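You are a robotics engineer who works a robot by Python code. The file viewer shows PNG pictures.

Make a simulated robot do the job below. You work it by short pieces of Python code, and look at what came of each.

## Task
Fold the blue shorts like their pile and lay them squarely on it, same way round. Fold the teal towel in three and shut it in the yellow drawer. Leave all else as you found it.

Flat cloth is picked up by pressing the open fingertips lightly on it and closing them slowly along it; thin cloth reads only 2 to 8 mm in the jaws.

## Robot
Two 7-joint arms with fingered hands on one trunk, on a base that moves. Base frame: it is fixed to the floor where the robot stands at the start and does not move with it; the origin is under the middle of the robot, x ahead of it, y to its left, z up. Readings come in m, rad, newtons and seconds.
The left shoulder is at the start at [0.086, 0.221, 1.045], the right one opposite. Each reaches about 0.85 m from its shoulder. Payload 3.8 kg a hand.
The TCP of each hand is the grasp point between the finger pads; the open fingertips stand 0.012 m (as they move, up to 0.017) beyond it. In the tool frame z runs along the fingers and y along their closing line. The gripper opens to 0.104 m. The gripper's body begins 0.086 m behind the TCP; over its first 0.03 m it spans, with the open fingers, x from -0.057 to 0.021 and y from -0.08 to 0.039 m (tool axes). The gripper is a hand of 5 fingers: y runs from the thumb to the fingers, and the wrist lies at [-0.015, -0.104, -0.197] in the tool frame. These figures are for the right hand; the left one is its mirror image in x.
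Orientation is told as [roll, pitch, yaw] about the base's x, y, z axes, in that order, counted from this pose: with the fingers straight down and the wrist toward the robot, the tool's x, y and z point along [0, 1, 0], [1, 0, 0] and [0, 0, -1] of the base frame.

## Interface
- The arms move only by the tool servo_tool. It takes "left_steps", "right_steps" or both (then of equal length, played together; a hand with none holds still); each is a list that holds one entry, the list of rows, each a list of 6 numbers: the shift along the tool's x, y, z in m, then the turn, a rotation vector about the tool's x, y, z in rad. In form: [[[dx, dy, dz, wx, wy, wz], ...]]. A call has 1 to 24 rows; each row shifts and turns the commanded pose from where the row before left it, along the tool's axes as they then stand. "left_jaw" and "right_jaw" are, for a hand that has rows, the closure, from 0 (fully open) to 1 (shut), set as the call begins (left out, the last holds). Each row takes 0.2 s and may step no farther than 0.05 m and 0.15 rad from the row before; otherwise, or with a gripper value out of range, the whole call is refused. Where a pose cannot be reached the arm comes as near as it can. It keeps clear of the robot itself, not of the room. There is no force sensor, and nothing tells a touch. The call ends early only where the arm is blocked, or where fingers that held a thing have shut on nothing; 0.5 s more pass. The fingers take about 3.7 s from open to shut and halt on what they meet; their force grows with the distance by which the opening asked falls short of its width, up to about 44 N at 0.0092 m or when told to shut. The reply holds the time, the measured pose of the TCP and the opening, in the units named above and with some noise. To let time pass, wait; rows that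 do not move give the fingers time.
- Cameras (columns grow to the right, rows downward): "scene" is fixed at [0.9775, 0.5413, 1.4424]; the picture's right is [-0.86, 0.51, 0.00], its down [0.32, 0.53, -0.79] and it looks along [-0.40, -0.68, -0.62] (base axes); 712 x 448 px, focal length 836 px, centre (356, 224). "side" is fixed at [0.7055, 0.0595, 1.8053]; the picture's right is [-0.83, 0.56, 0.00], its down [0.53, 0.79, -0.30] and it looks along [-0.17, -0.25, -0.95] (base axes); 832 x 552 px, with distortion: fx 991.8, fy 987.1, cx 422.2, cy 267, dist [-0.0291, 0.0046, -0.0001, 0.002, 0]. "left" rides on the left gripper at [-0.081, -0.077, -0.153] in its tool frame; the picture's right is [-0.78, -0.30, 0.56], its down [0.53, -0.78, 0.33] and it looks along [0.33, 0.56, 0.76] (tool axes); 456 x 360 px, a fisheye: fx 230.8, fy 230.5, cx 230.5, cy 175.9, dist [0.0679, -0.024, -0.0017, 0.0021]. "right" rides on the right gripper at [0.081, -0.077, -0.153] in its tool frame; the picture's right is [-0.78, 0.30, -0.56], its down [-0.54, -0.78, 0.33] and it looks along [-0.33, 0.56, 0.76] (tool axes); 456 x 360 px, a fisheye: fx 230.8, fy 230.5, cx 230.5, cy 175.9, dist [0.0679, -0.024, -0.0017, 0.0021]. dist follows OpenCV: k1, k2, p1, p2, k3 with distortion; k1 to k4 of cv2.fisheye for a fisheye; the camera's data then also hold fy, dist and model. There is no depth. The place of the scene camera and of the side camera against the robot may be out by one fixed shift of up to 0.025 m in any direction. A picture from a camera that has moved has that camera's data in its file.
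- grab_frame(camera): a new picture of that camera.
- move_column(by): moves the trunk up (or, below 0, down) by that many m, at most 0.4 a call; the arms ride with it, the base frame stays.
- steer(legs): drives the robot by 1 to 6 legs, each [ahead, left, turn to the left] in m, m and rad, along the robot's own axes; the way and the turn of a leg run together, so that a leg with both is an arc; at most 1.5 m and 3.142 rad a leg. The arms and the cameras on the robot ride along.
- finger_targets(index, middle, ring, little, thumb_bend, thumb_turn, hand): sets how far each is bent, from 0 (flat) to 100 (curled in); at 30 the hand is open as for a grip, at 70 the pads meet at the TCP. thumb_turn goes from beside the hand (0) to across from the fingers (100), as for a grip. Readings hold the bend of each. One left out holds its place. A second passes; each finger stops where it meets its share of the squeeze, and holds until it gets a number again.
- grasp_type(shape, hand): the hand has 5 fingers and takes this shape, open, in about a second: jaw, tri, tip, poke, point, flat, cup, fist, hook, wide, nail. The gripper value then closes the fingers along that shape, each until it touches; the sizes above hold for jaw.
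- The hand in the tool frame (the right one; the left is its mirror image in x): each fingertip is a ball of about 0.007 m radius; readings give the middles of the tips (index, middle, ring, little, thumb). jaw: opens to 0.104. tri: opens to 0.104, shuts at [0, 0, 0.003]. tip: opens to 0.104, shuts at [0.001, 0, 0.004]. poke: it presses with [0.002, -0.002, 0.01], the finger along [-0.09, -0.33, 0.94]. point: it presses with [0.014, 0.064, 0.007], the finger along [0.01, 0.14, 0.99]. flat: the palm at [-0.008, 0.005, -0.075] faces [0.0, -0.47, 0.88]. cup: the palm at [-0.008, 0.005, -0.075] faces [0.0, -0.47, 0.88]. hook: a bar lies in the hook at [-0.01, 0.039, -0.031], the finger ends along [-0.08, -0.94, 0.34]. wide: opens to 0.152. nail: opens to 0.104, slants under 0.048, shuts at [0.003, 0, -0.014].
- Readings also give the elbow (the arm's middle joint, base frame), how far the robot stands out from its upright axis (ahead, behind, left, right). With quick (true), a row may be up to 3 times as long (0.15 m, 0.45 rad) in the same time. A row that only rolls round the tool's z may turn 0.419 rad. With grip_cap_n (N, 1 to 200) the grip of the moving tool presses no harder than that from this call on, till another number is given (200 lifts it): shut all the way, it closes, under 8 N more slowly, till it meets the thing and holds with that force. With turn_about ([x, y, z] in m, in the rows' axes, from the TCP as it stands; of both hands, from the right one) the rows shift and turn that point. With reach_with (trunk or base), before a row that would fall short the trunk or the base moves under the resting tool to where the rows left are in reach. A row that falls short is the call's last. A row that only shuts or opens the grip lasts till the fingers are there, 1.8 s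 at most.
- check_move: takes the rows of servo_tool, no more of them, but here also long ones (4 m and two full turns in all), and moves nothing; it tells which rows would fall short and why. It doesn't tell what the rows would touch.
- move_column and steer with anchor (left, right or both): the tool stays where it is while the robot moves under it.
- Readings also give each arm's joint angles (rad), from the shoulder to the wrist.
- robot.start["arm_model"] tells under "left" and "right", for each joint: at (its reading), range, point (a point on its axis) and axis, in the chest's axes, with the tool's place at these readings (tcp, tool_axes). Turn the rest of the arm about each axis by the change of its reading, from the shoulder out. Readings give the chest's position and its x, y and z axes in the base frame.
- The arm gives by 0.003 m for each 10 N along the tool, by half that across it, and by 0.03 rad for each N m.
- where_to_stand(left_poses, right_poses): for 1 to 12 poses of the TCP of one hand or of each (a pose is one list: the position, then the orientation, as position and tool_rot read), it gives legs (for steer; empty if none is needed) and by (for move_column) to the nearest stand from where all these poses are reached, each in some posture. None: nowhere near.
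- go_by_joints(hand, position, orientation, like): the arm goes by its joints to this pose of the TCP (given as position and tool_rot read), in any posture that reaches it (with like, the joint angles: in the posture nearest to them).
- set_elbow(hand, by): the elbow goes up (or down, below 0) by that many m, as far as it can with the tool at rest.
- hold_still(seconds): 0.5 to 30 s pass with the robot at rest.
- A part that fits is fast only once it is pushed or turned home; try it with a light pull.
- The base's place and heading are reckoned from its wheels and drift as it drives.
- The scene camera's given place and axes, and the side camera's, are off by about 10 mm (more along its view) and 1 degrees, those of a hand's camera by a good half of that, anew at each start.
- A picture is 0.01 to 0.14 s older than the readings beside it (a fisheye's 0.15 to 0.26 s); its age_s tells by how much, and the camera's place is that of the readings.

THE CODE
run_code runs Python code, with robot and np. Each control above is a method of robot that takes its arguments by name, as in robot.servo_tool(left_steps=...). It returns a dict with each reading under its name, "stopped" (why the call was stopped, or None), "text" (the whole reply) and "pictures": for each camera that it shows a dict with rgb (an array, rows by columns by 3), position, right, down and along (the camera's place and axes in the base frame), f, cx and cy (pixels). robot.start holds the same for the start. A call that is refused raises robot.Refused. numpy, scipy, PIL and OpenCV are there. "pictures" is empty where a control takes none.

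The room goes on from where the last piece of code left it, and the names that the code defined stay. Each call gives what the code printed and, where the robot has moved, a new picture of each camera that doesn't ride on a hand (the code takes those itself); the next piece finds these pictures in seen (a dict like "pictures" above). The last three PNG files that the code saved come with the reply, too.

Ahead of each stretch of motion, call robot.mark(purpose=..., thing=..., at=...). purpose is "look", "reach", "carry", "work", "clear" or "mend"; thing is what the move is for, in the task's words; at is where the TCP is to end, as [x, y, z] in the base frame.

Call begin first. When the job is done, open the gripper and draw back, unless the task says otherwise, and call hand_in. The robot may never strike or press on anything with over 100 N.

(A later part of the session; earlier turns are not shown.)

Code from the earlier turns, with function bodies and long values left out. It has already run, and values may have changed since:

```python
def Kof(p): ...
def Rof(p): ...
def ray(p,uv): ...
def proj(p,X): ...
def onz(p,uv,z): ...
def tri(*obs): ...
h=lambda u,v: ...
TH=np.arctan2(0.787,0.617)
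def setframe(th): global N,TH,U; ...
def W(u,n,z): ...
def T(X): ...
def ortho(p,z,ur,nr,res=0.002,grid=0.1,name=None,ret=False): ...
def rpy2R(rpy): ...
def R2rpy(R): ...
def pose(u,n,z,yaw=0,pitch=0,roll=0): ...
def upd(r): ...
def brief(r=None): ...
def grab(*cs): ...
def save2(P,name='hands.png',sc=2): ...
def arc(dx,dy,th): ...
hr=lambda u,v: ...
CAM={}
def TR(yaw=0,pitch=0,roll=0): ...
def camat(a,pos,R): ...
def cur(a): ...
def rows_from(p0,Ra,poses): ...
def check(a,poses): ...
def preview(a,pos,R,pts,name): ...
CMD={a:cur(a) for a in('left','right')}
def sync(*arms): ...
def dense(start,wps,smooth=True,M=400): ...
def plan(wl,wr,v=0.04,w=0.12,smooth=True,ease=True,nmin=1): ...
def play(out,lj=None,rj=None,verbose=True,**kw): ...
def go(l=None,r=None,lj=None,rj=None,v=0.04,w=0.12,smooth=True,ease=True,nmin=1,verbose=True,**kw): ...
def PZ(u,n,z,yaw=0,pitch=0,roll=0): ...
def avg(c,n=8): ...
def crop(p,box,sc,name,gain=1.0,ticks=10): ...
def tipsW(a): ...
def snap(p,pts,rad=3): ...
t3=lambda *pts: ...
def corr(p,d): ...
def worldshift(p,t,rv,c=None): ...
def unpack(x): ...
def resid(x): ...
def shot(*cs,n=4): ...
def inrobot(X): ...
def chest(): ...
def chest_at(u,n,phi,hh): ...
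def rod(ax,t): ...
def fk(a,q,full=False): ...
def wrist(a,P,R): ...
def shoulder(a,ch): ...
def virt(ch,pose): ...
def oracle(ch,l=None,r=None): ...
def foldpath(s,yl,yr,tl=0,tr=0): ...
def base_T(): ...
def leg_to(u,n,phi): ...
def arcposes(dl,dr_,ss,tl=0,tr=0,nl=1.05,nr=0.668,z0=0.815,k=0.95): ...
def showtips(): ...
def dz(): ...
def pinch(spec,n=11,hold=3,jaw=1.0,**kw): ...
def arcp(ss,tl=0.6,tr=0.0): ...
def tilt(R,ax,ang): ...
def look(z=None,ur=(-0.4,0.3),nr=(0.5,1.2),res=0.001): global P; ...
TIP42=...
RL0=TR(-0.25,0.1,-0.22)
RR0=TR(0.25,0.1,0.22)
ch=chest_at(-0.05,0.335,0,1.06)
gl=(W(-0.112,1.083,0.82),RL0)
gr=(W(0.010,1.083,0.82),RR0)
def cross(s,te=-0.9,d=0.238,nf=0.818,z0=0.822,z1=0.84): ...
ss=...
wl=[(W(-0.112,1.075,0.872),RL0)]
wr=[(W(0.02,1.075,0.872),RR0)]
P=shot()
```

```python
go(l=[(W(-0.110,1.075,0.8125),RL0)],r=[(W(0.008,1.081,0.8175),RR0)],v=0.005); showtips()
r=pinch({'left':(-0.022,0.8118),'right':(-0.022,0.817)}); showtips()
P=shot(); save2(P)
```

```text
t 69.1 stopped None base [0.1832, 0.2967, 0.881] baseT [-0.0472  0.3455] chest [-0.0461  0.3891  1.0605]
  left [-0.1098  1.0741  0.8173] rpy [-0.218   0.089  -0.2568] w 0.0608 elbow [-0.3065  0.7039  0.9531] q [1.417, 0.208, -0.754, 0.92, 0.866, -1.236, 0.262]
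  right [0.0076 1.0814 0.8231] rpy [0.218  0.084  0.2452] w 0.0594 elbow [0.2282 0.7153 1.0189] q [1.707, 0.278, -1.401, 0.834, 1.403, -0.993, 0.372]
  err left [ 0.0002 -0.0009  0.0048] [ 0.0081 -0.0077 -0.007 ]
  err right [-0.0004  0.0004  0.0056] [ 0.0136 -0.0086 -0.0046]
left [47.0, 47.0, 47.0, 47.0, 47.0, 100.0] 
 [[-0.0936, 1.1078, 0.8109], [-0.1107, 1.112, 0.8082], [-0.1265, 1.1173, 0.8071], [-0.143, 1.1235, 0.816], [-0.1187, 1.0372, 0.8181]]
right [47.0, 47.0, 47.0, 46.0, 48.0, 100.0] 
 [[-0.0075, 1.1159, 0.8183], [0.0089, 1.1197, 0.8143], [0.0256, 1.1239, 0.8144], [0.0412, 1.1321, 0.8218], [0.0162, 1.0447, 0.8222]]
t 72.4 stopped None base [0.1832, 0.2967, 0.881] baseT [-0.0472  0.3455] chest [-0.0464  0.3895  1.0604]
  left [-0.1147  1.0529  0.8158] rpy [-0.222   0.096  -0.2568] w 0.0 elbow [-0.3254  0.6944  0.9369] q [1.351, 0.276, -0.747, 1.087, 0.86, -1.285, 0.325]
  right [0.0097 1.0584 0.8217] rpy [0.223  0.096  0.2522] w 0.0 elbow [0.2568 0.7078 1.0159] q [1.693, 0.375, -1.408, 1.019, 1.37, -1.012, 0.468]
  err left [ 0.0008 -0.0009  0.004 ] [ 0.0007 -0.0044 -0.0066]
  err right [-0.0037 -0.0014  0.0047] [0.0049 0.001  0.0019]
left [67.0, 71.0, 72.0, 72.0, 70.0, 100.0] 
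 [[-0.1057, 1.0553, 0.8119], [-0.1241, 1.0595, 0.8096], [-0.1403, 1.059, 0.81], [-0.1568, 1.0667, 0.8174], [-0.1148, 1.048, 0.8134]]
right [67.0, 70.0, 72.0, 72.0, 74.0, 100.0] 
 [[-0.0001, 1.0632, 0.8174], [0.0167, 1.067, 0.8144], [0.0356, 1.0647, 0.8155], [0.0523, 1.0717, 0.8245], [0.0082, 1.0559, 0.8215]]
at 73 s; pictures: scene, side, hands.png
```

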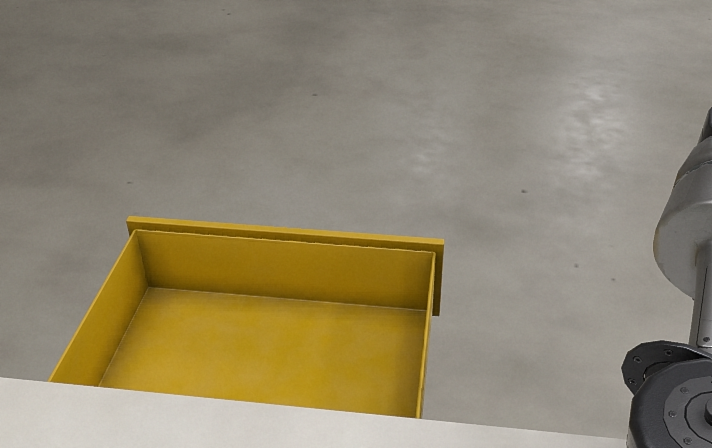

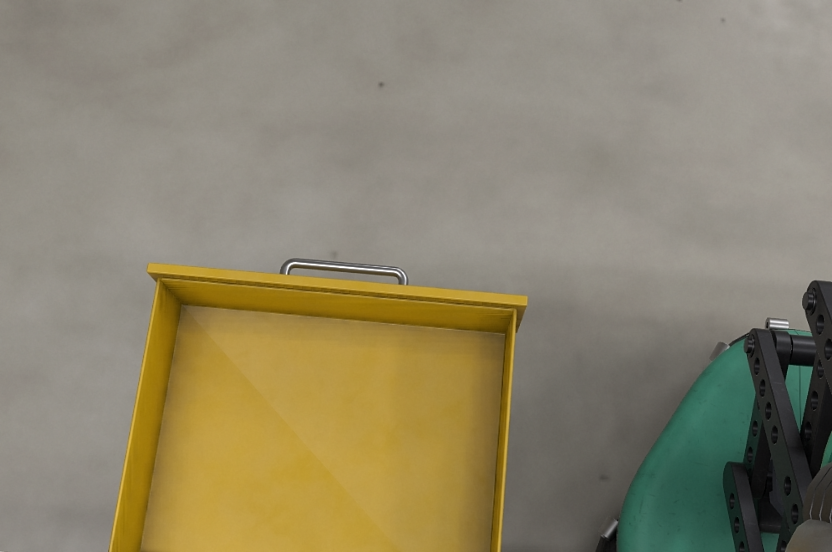

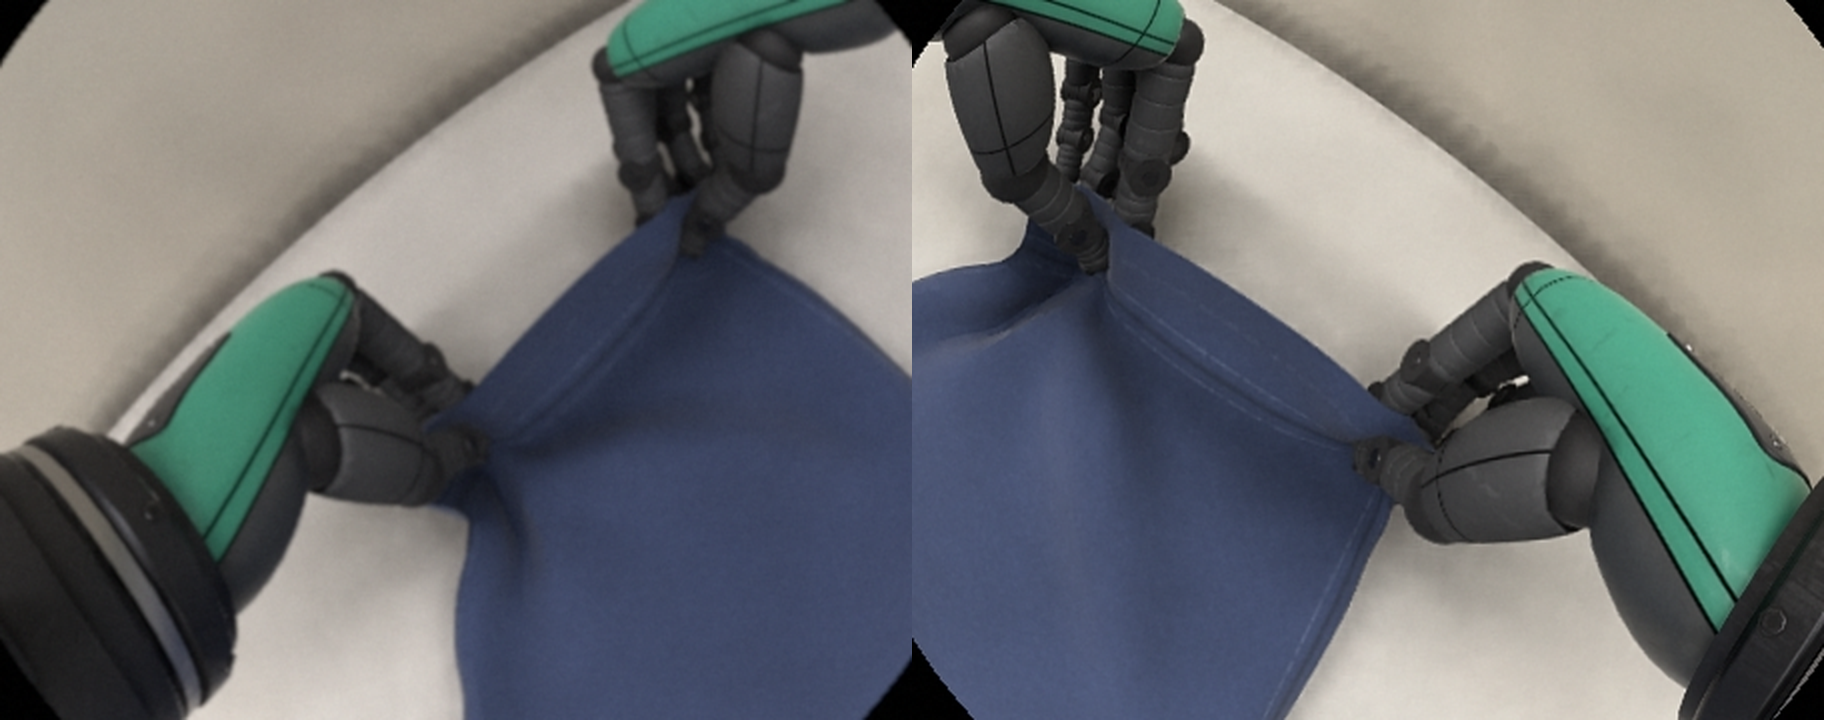

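```python
def cross(s,te=-0.85,nf=0.824,z1=0.838):
    a=np.pi*s; k=1-0.11*np.sin(2*a)**2-0.05*np.sin(a); out=[]
    for u,R,d,dz_ in((-0.1155,RL0,0.229,0),(0.0125,RR0,0.234,0.005)):
        out.append((W(u,nf+k*d*np.cos(a),dz_+0.817+(z1-0.817)*s+k*d*np.sin(a)),tilt(R,U,-te*s)))
    return out
def crossl(ss): return [cross(s)[0] for s in ss],[cross(s)[1] for s in ss]
robot.mark(purpose='work',thing='blue shorts',at=list(cross(1)[1][0]))
wl,wr=crossl([0.05,0.12,0.2,0.28])
go(l=wl,r=wr,v=0.028)
P=shot(); save2(P)
```

```text
t 75.1 stopped None base [0.1832, 0.2968, 0.881] baseT [-0.0473  0.3456] chest [-0.0462  0.3916  1.0591]
  left [-0.1155  0.9483  0.9735] rpy [-0.166  -0.129  -0.2488] w 0.0 elbow [-0.3946  0.674   0.946 ] q [1.346, 0.518, -0.656, 1.84, 0.85, -1.567, 0.658]
  right [0.0113 0.9512 0.9824] rpy [ 0.159  -0.133   0.2532] w 0.0 elbow [0.3529 0.66   1.0751] q [1.918, 0.745, -1.354, 1.803, 1.216, -1.183, 0.902]
  err left [-0.     -0.0006 -0.0003] [-0.0049 -0.0015  0.0015]
  err right [-0.0012 -0.0004  0.0003] [ 0.0012 -0.0029  0.002 ]
at 75 s; pictures: scene, side, hands.png
```

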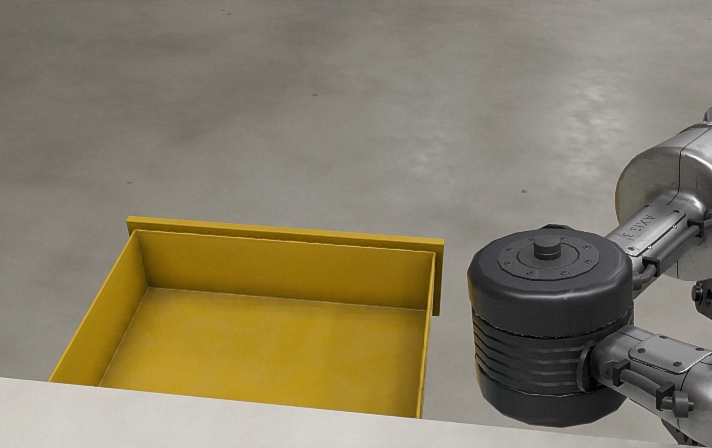

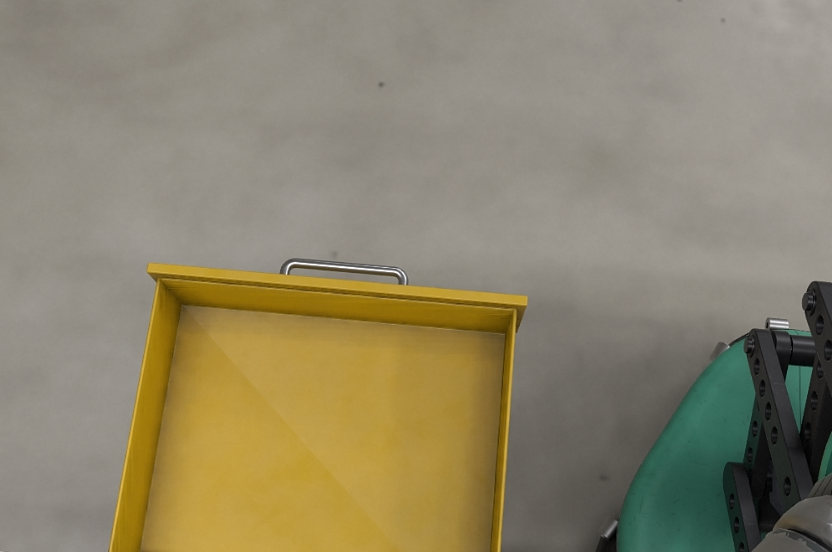

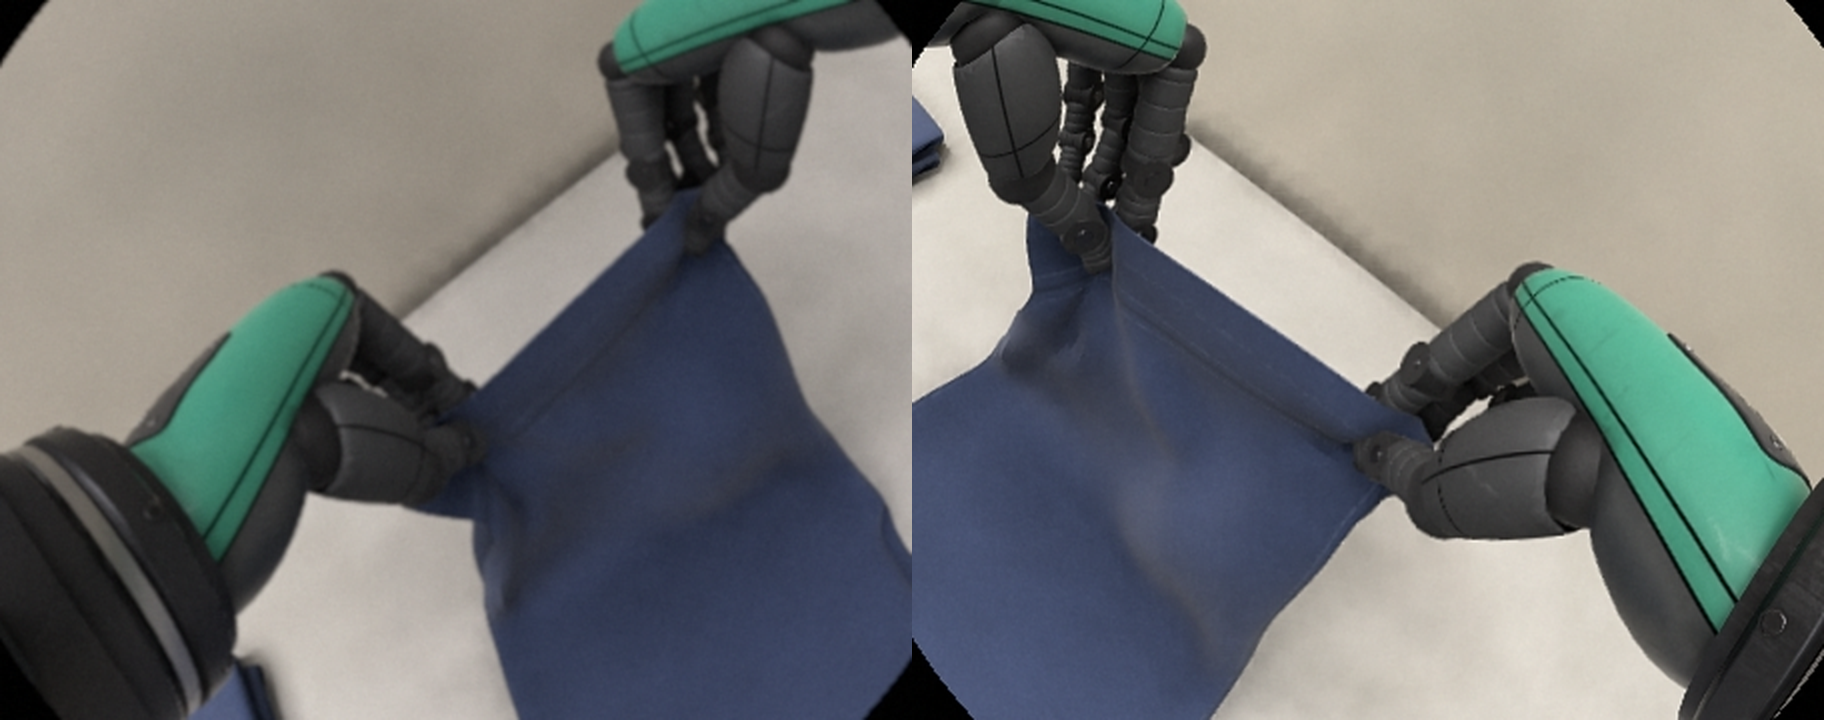

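```python
for c in P: print(c,(proj(P[c],[W(-0.135,1.095,0.803),W(-0.05,1.095,0.803),W(-0.17,1.0,0.803)])*2).round())
crop(P['right'],(0,60,200,220),5,'a.png',1.5,20); crop(P['left'],(130,130,330,340),4,'b.png',1.6,20)
```

```text
left [[461. 406.]
 [534. 347.]
 [480. 511.]]
right [[314. 298.]
 [387. 359.]
 [205. 333.]]
at 75 s; pictures: a.png, b.png
```

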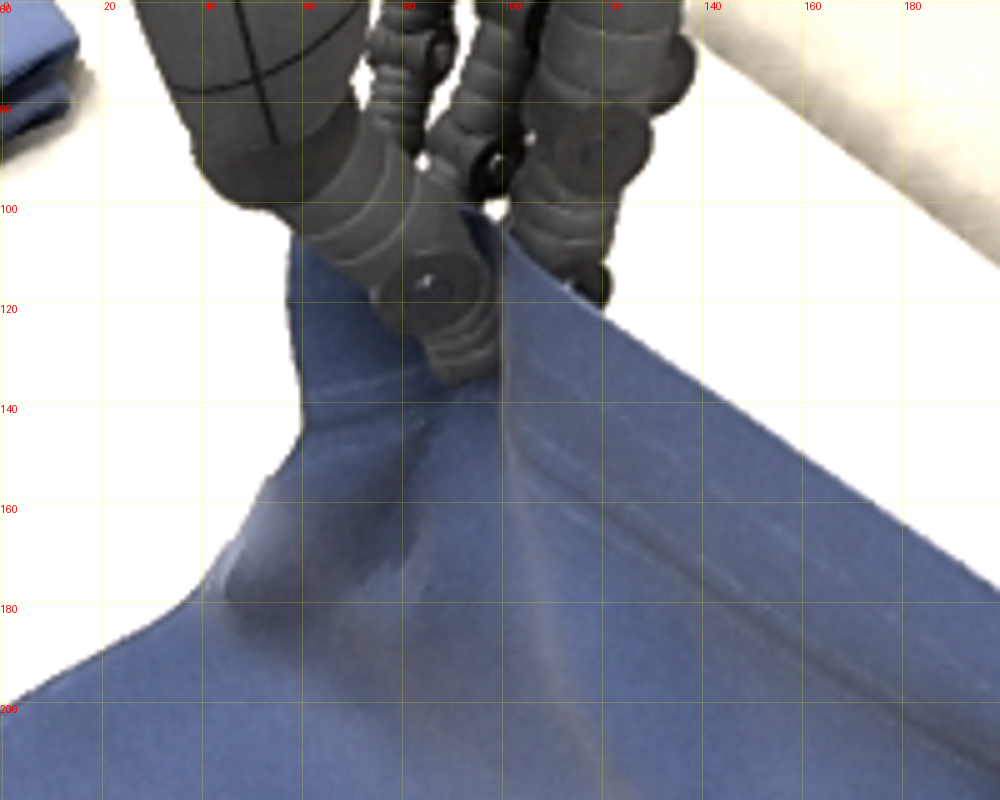

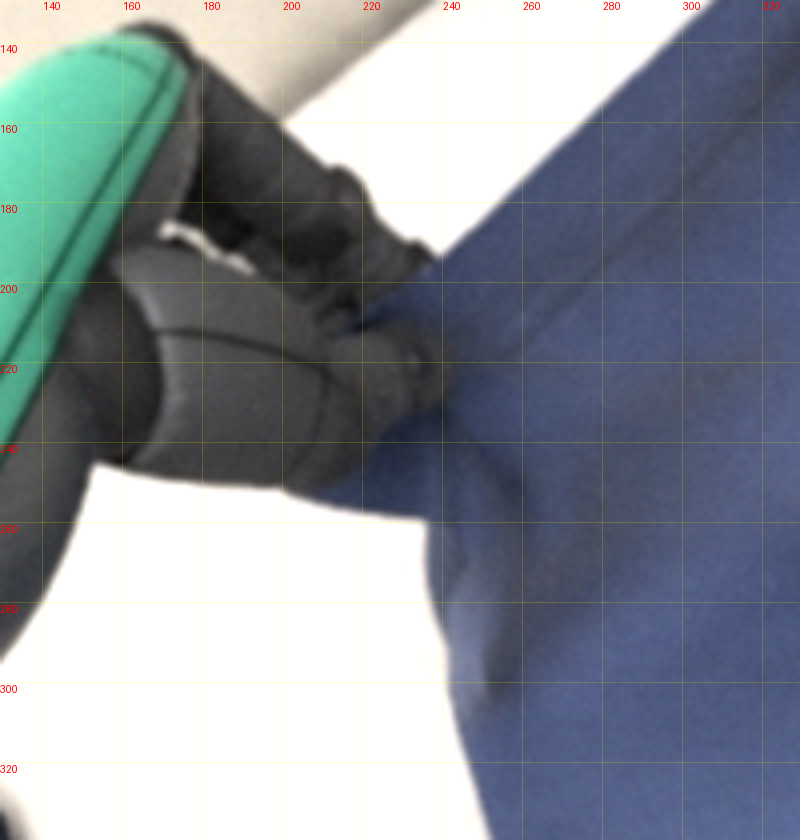

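```python
wl,wr=crossl([0.35,0.42,0.49])
print(oracle(None,wl,wr))
go(l=wl,r=wr,v=0.035)
P=shot(); save2(P,'a.png')
r=upd(robot.steer(legs=[leg_to(-0.09,0.07,0)],anchor='both')); brief()
for a in CMD: print(T(cur(a)[0]-CMD[a][0]))
P=shot(); save2(P)
```

```text
every row is in reach
t 76.9 stopped None base [0.1832, 0.2967, 0.881] baseT [-0.0472  0.3455] chest [-0.0462  0.39    1.0616]
  left [-0.1159  0.8296  1.0444] rpy [-0.114  -0.302  -0.2588] w 0.0 elbow [-0.4219  0.6632  0.964 ] q [1.372, 0.616, -0.564, 2.313, 0.883, -1.782, 0.887]
  right [0.0116 0.8298 1.0549] rpy [ 0.117  -0.304   0.2632] w 0.0 elbow [0.3932 0.6178 1.1032] q [2.042, 0.927, -1.23, 2.274, 1.199, -1.349, 1.159]
  err left [-0.0004 -0.0012 -0.0002] [-0.0001  0.0016  0.0024]
  err right [-0.0009 -0.0012  0.0005] [0.0014 0.0015 0.0029]
t 83.7 stopped None base [-0.0279, 0.1087, 0.876] baseT [-0.0906  0.0662] chest [-0.0911  0.1115  1.0608]
  left [-0.1146  0.8262  1.0441] rpy [-0.112  -0.304  -0.2608] w 0.0 elbow [-0.3409  0.4422  1.0299] q [1.688, 0.171, -0.737, 1.061, 0.728, -1.232, 0.372]
  right [0.011  0.8267 1.0538] rpy [ 0.115  -0.304   0.2632] w 0.0 elbow [0.2427 0.4163 1.094 ] q [1.96, 0.483, -1.281, 1.103, 1.278, -1.005, 0.407]
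[ 0.0009 -0.0046 -0.0005]
[-0.0015 -0.0043 -0.0006]
at 84 s; pictures: scene, side, a.png, hands.png
```

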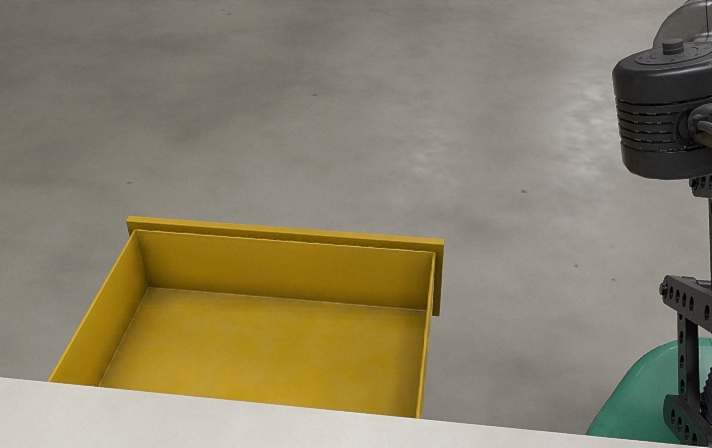

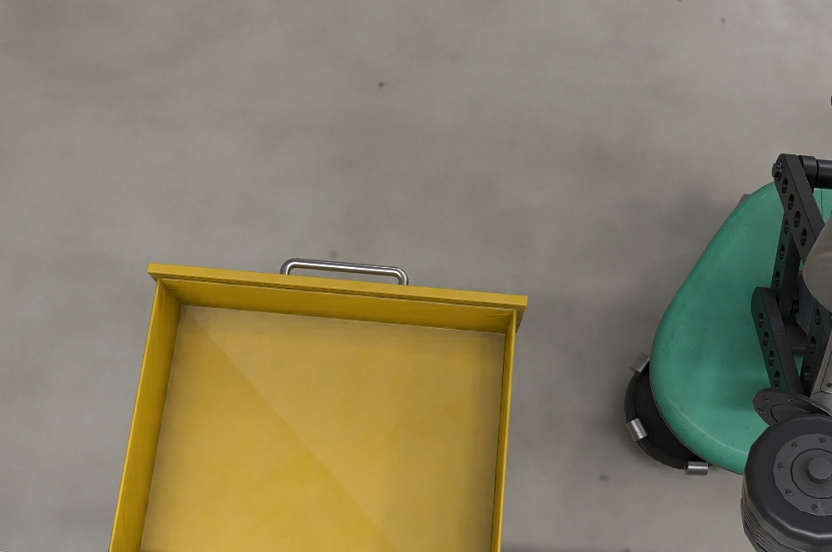

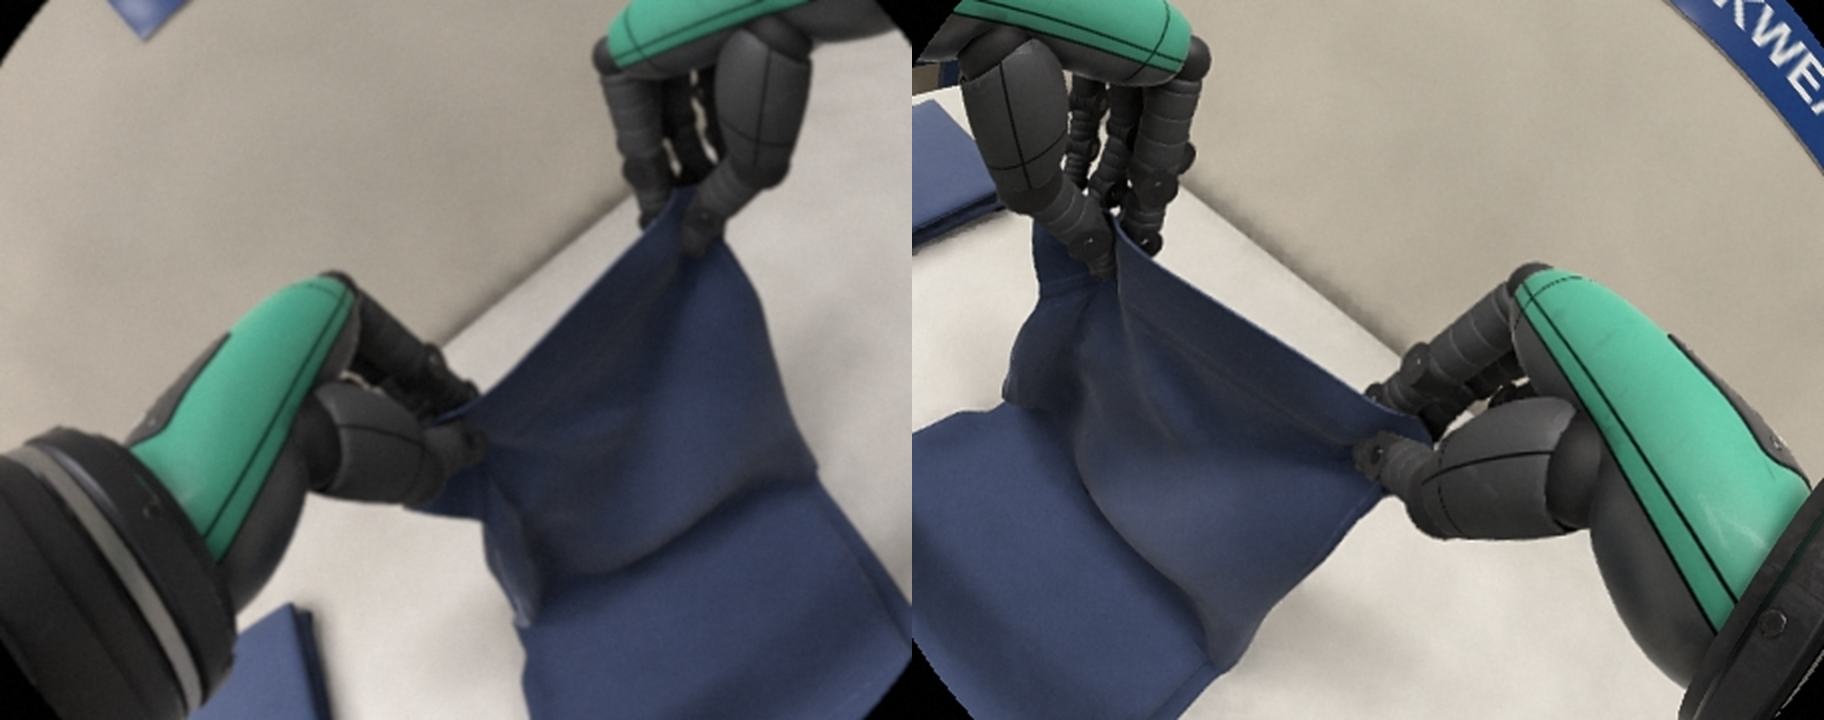

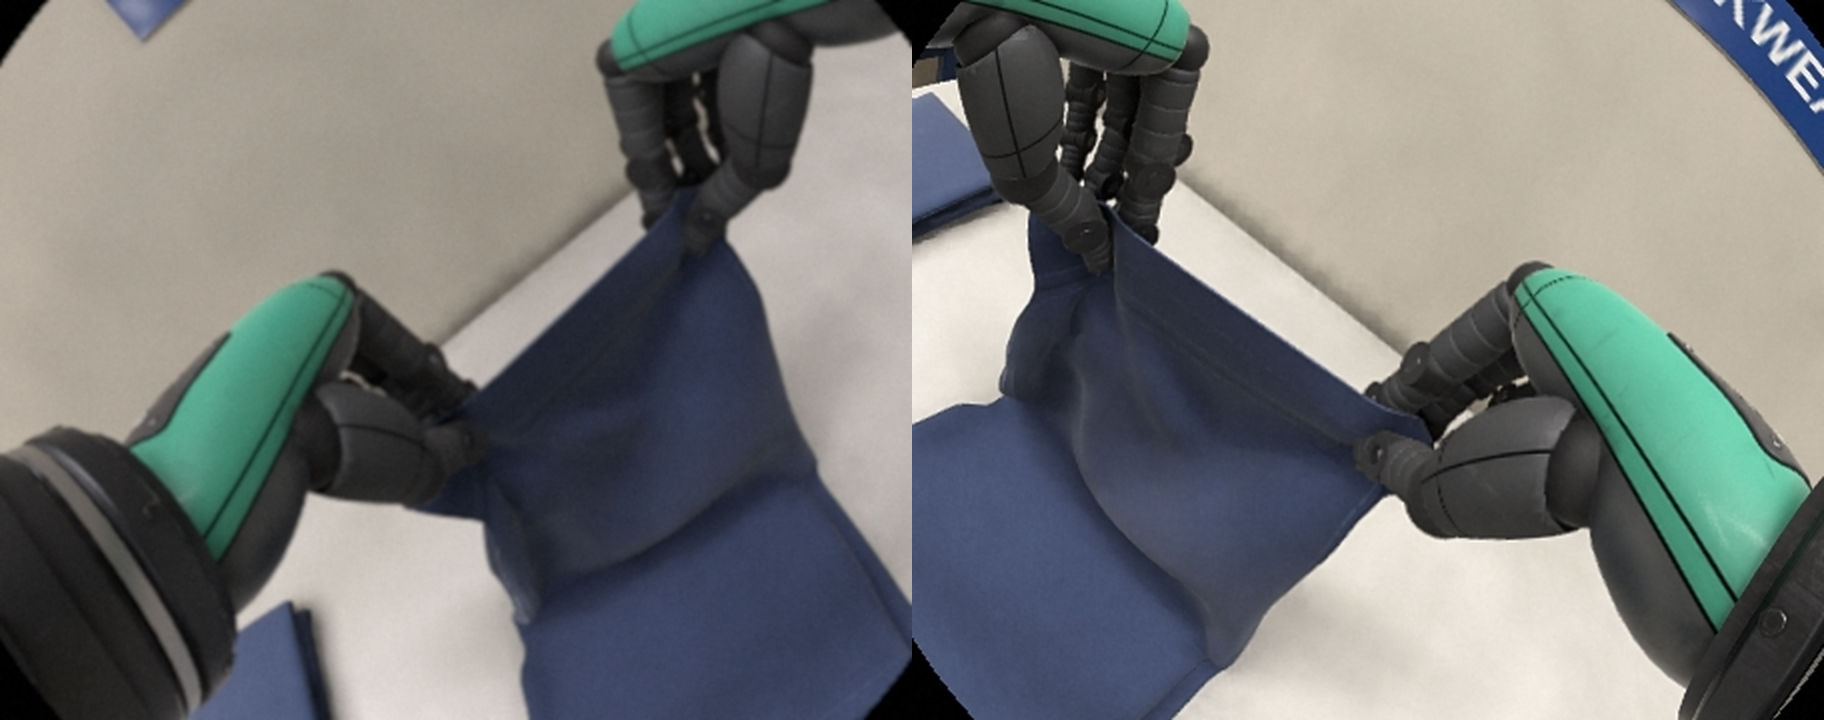

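```python
sync()
wl,wr=crossl([0.58,0.68,0.78,0.86])
print(oracle(None,wl+[cross(1)[0]],wr+[cross(1)[1]]))
go(l=wl,r=wr,v=0.035)
look(ur=(-0.4,0.2),nr=(0.4,1.0),res=0.001)
```

```text
every row is in reach
t 86.3 stopped None base [-0.0278, 0.1087, 0.876] baseT [-0.0906  0.0662] chest [-0.0914  0.1116  1.0604]
  left [-0.1155  0.6345  0.9243] rpy [-0.014  -0.606  -0.3058] w 0.0 elbow [-0.4654  0.337   0.8819] q [1.016, 0.628, -0.841, 2.246, 0.169, -1.227, 0.874]
  right [0.0118 0.6302 0.9312] rpy [ 0.023  -0.604   0.3002] w 0.0 elbow [0.382  0.2961 1.016 ] q [1.567, 1.122, -1.351, 2.33, 0.358, -0.937, 1.257]
  err left [ 0.     -0.0002  0.0002] [0.0027 0.0014 0.0004]
  err right [-0.0007 -0.0004  0.0001] [ 0.0001  0.0046 -0.0009]
at 87 s; pictures: scene, side, hands.png, o.png
```

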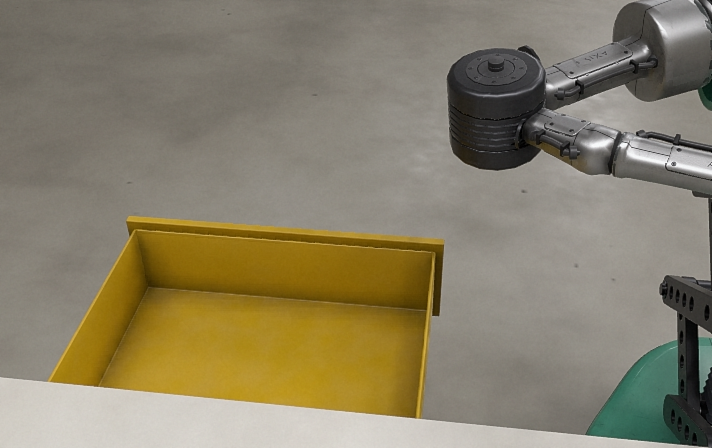

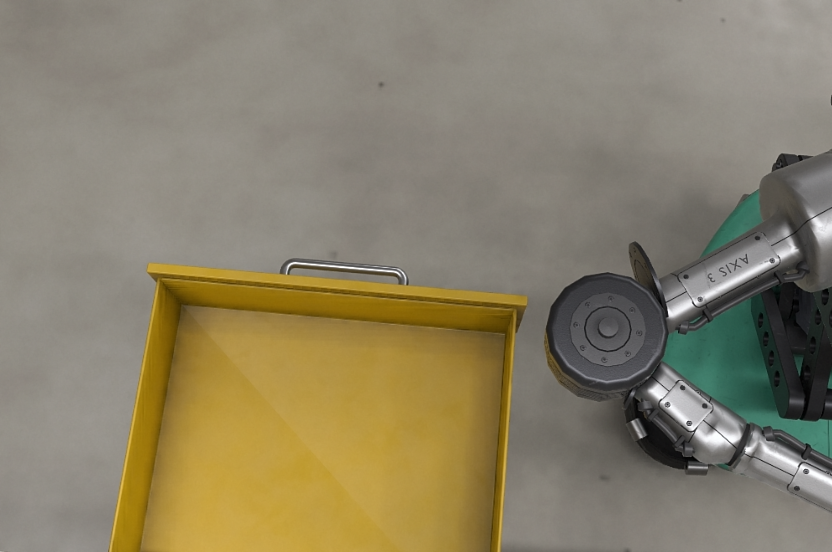

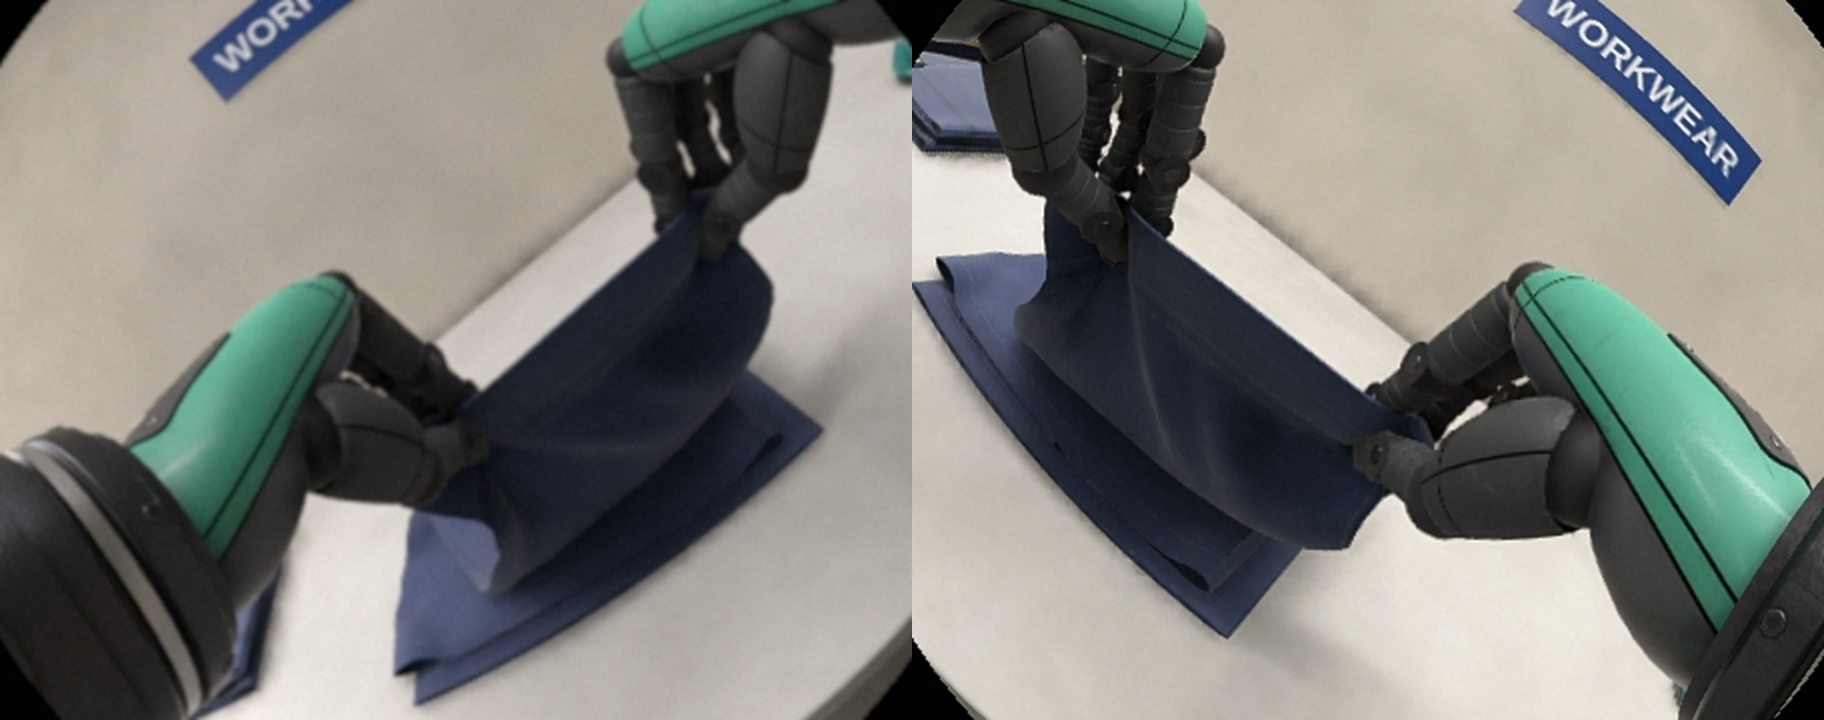

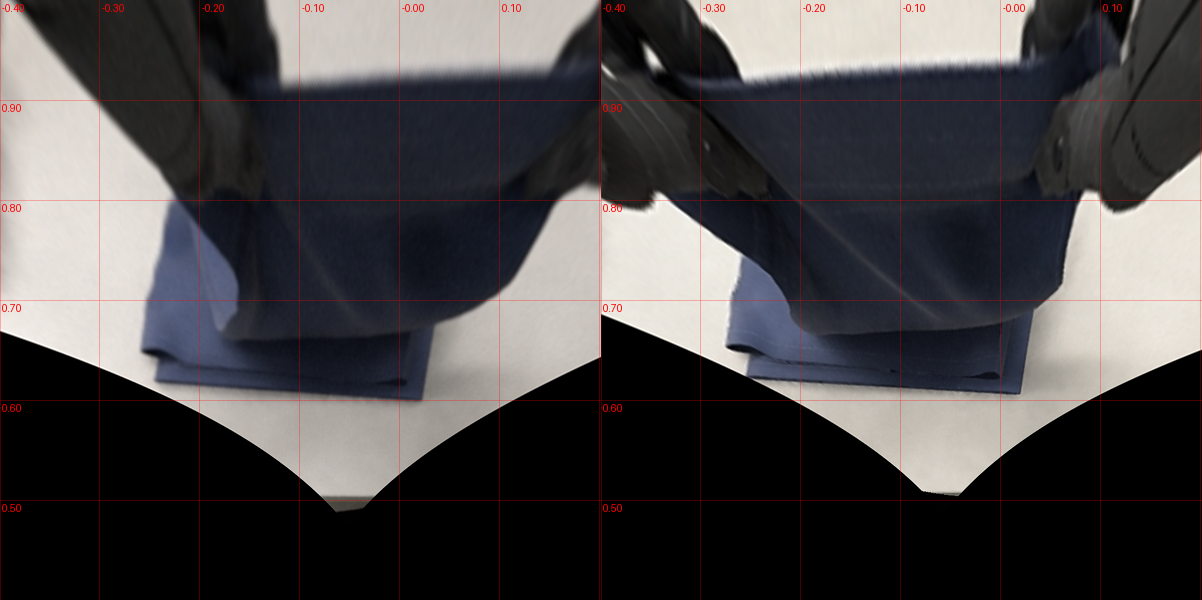

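```python
RLe,RRe=cross(1)[0][1],cross(1)[1][1]
wl=[(W(-0.117,0.606,0.875),cross(0.94)[0][1]),(W(-0.119,0.594,0.831),RLe)]
wr=[(W(0.011,0.598,0.881),cross(0.94)[1][1]),(W(0.009,0.585,0.837),RRe)]
go(l=wl,r=wr,v=0.025); showtips()
P=shot(); save2(P,'a.png')
robot.mark(purpose='clear',thing='blue shorts',at=list(W(0.02,0.52,0.86)))
go(l=[(W(-0.119,0.590,0.836),RLe)],r=[(W(0.009,0.581,0.842),RRe)],lj=0.68,rj=0.68,nmin=6); showtips()
go(l=[(W(-0.121,0.55,0.837),RLe),(W(-0.125,0.525,0.845),RLe),(W(-0.15,0.54,0.93),tilt(RLe,U,-0.3))],r=[(W(0.011,0.542,0.843),RRe),(W(0.015,0.517,0.851),RRe),(W(0.035,0.535,0.935),tilt(RRe,U,-0.3))],v=0.022)
look(ur=(-0.4,0.2),nr=(0.4,1.0),res=0.001)
```

```text
t 88.2 stopped None base [-0.0279, 0.1087, 0.876] baseT [-0.0906  0.0662] chest [-0.0914  0.1109  1.0604]
  left [-0.1185  0.5926  0.8321] rpy [ 0.03   -0.718  -0.3368] w 0.0 elbow [-0.4907  0.267   0.848 ] q [0.703, 0.74, -0.967, 2.309, -0.33, -1.007, 1.089]
  right [0.0078 0.5837 0.8391] rpy [-0.025  -0.724   0.3272] w 0.0 elbow [0.3862 0.2703 0.9751] q [1.271, 1.159, -1.51, 2.414, -0.337, -0.955, 1.573]
  err left [ 0.0005 -0.0014  0.0011] [-0.0001  0.0008 -0.0033]
  err right [-0.0012 -0.0013  0.0021] [ 0.0062  0.0013 -0.003 ]
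left [68.0, 70.0, 72.0, 72.0, 73.0, 100.0] 
 [[-0.1096, 0.5971, 0.8313], [-0.1275, 0.6027, 0.8328], [-0.1442, 0.6009, 0.8327], [-0.1607, 0.6004, 0.8434], [-0.1184, 0.592, 0.8297]]
right [66.0, 70.0, 72.0, 72.0, 76.0, 100.0] 
 [[-0.0027, 0.5896, 0.8394], [0.0168, 0.5931, 0.8389], [0.0338, 0.5923, 0.8396], [0.0505, 0.59, 0.8507], [0.0058, 0.583, 0.8381]]
t 90.6 stopped None base [-0.0278, 0.1087, 0.876] baseT [-0.0906  0.0662] chest [-0.0913  0.1113  1.0603]
  left [-0.1191  0.5893  0.8367] rpy [ 0.03   -0.716  -0.3358] w 0.0174 elbow [-0.4914  0.2662  0.8489] q [0.705, 0.745, -0.963, 2.33, -0.319, -1.025, 1.08]
  right [0.0095 0.5806 0.8429] rpy [-0.024  -0.721   0.3262] w 0.0342 elbow [0.3882 0.268  0.9771] q [1.274, 1.171, -1.504, 2.431, -0.319, -0.962, 1.562]
  err left [-0.0001 -0.0007  0.0007] [-0.0011  0.0025 -0.0023]
  err right [ 0.0005 -0.0004  0.0009] [ 0.0036  0.0031 -0.0033]
left [62.0, 63.0, 65.0, 65.0, 65.0, 100.0] 
 [[-0.1083, 0.6023, 0.8456], [-0.1248, 0.6069, 0.8452], [-0.1412, 0.6075, 0.8462], [-0.1575, 0.6059, 0.857], [-0.1219, 0.5833, 0.8284]]
right [58.0, 57.0, 57.0, 58.0, 57.0, 100.0] 
 [[-0.0028, 0.5978, 0.8553], [0.0136, 0.6034, 0.8557], [0.0284, 0.6064, 0.859], [0.0464, 0.6045, 0.8703], [0.0151, 0.5641, 0.8235]]
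t 91.9 stopped None base [-0.0278, 0.1087, 0.876] baseT [-0.0906  0.0662] chest [-0.0913  0.1115  1.0603]
  left [-0.123   0.5401  0.8389] rpy [ 0.028  -0.716  -0.3338] w 0.0274 elbow [-0.5033  0.2398  0.8459] q [0.595, 0.798, -0.979, 2.48, -0.419, -1.096, 1.094]
  right [0.0098 0.554  0.8419] rpy [-0.024  -0.721   0.3262] w 0.0342 elbow [0.3936 0.2554 0.977 ] q [1.229, 1.211, -1.515, 2.512, -0.375, -1.005, 1.571]
  err left [ 0.027   0.0001 -0.0911] [ 0.229  -0.1892 -0.0016]
  err right [-0.0252  0.019  -0.0931] [ 0.2348 -0.1881 -0.004 ]
at 92 s; pictures: scene, side, a.png, hands.png, o.png
```

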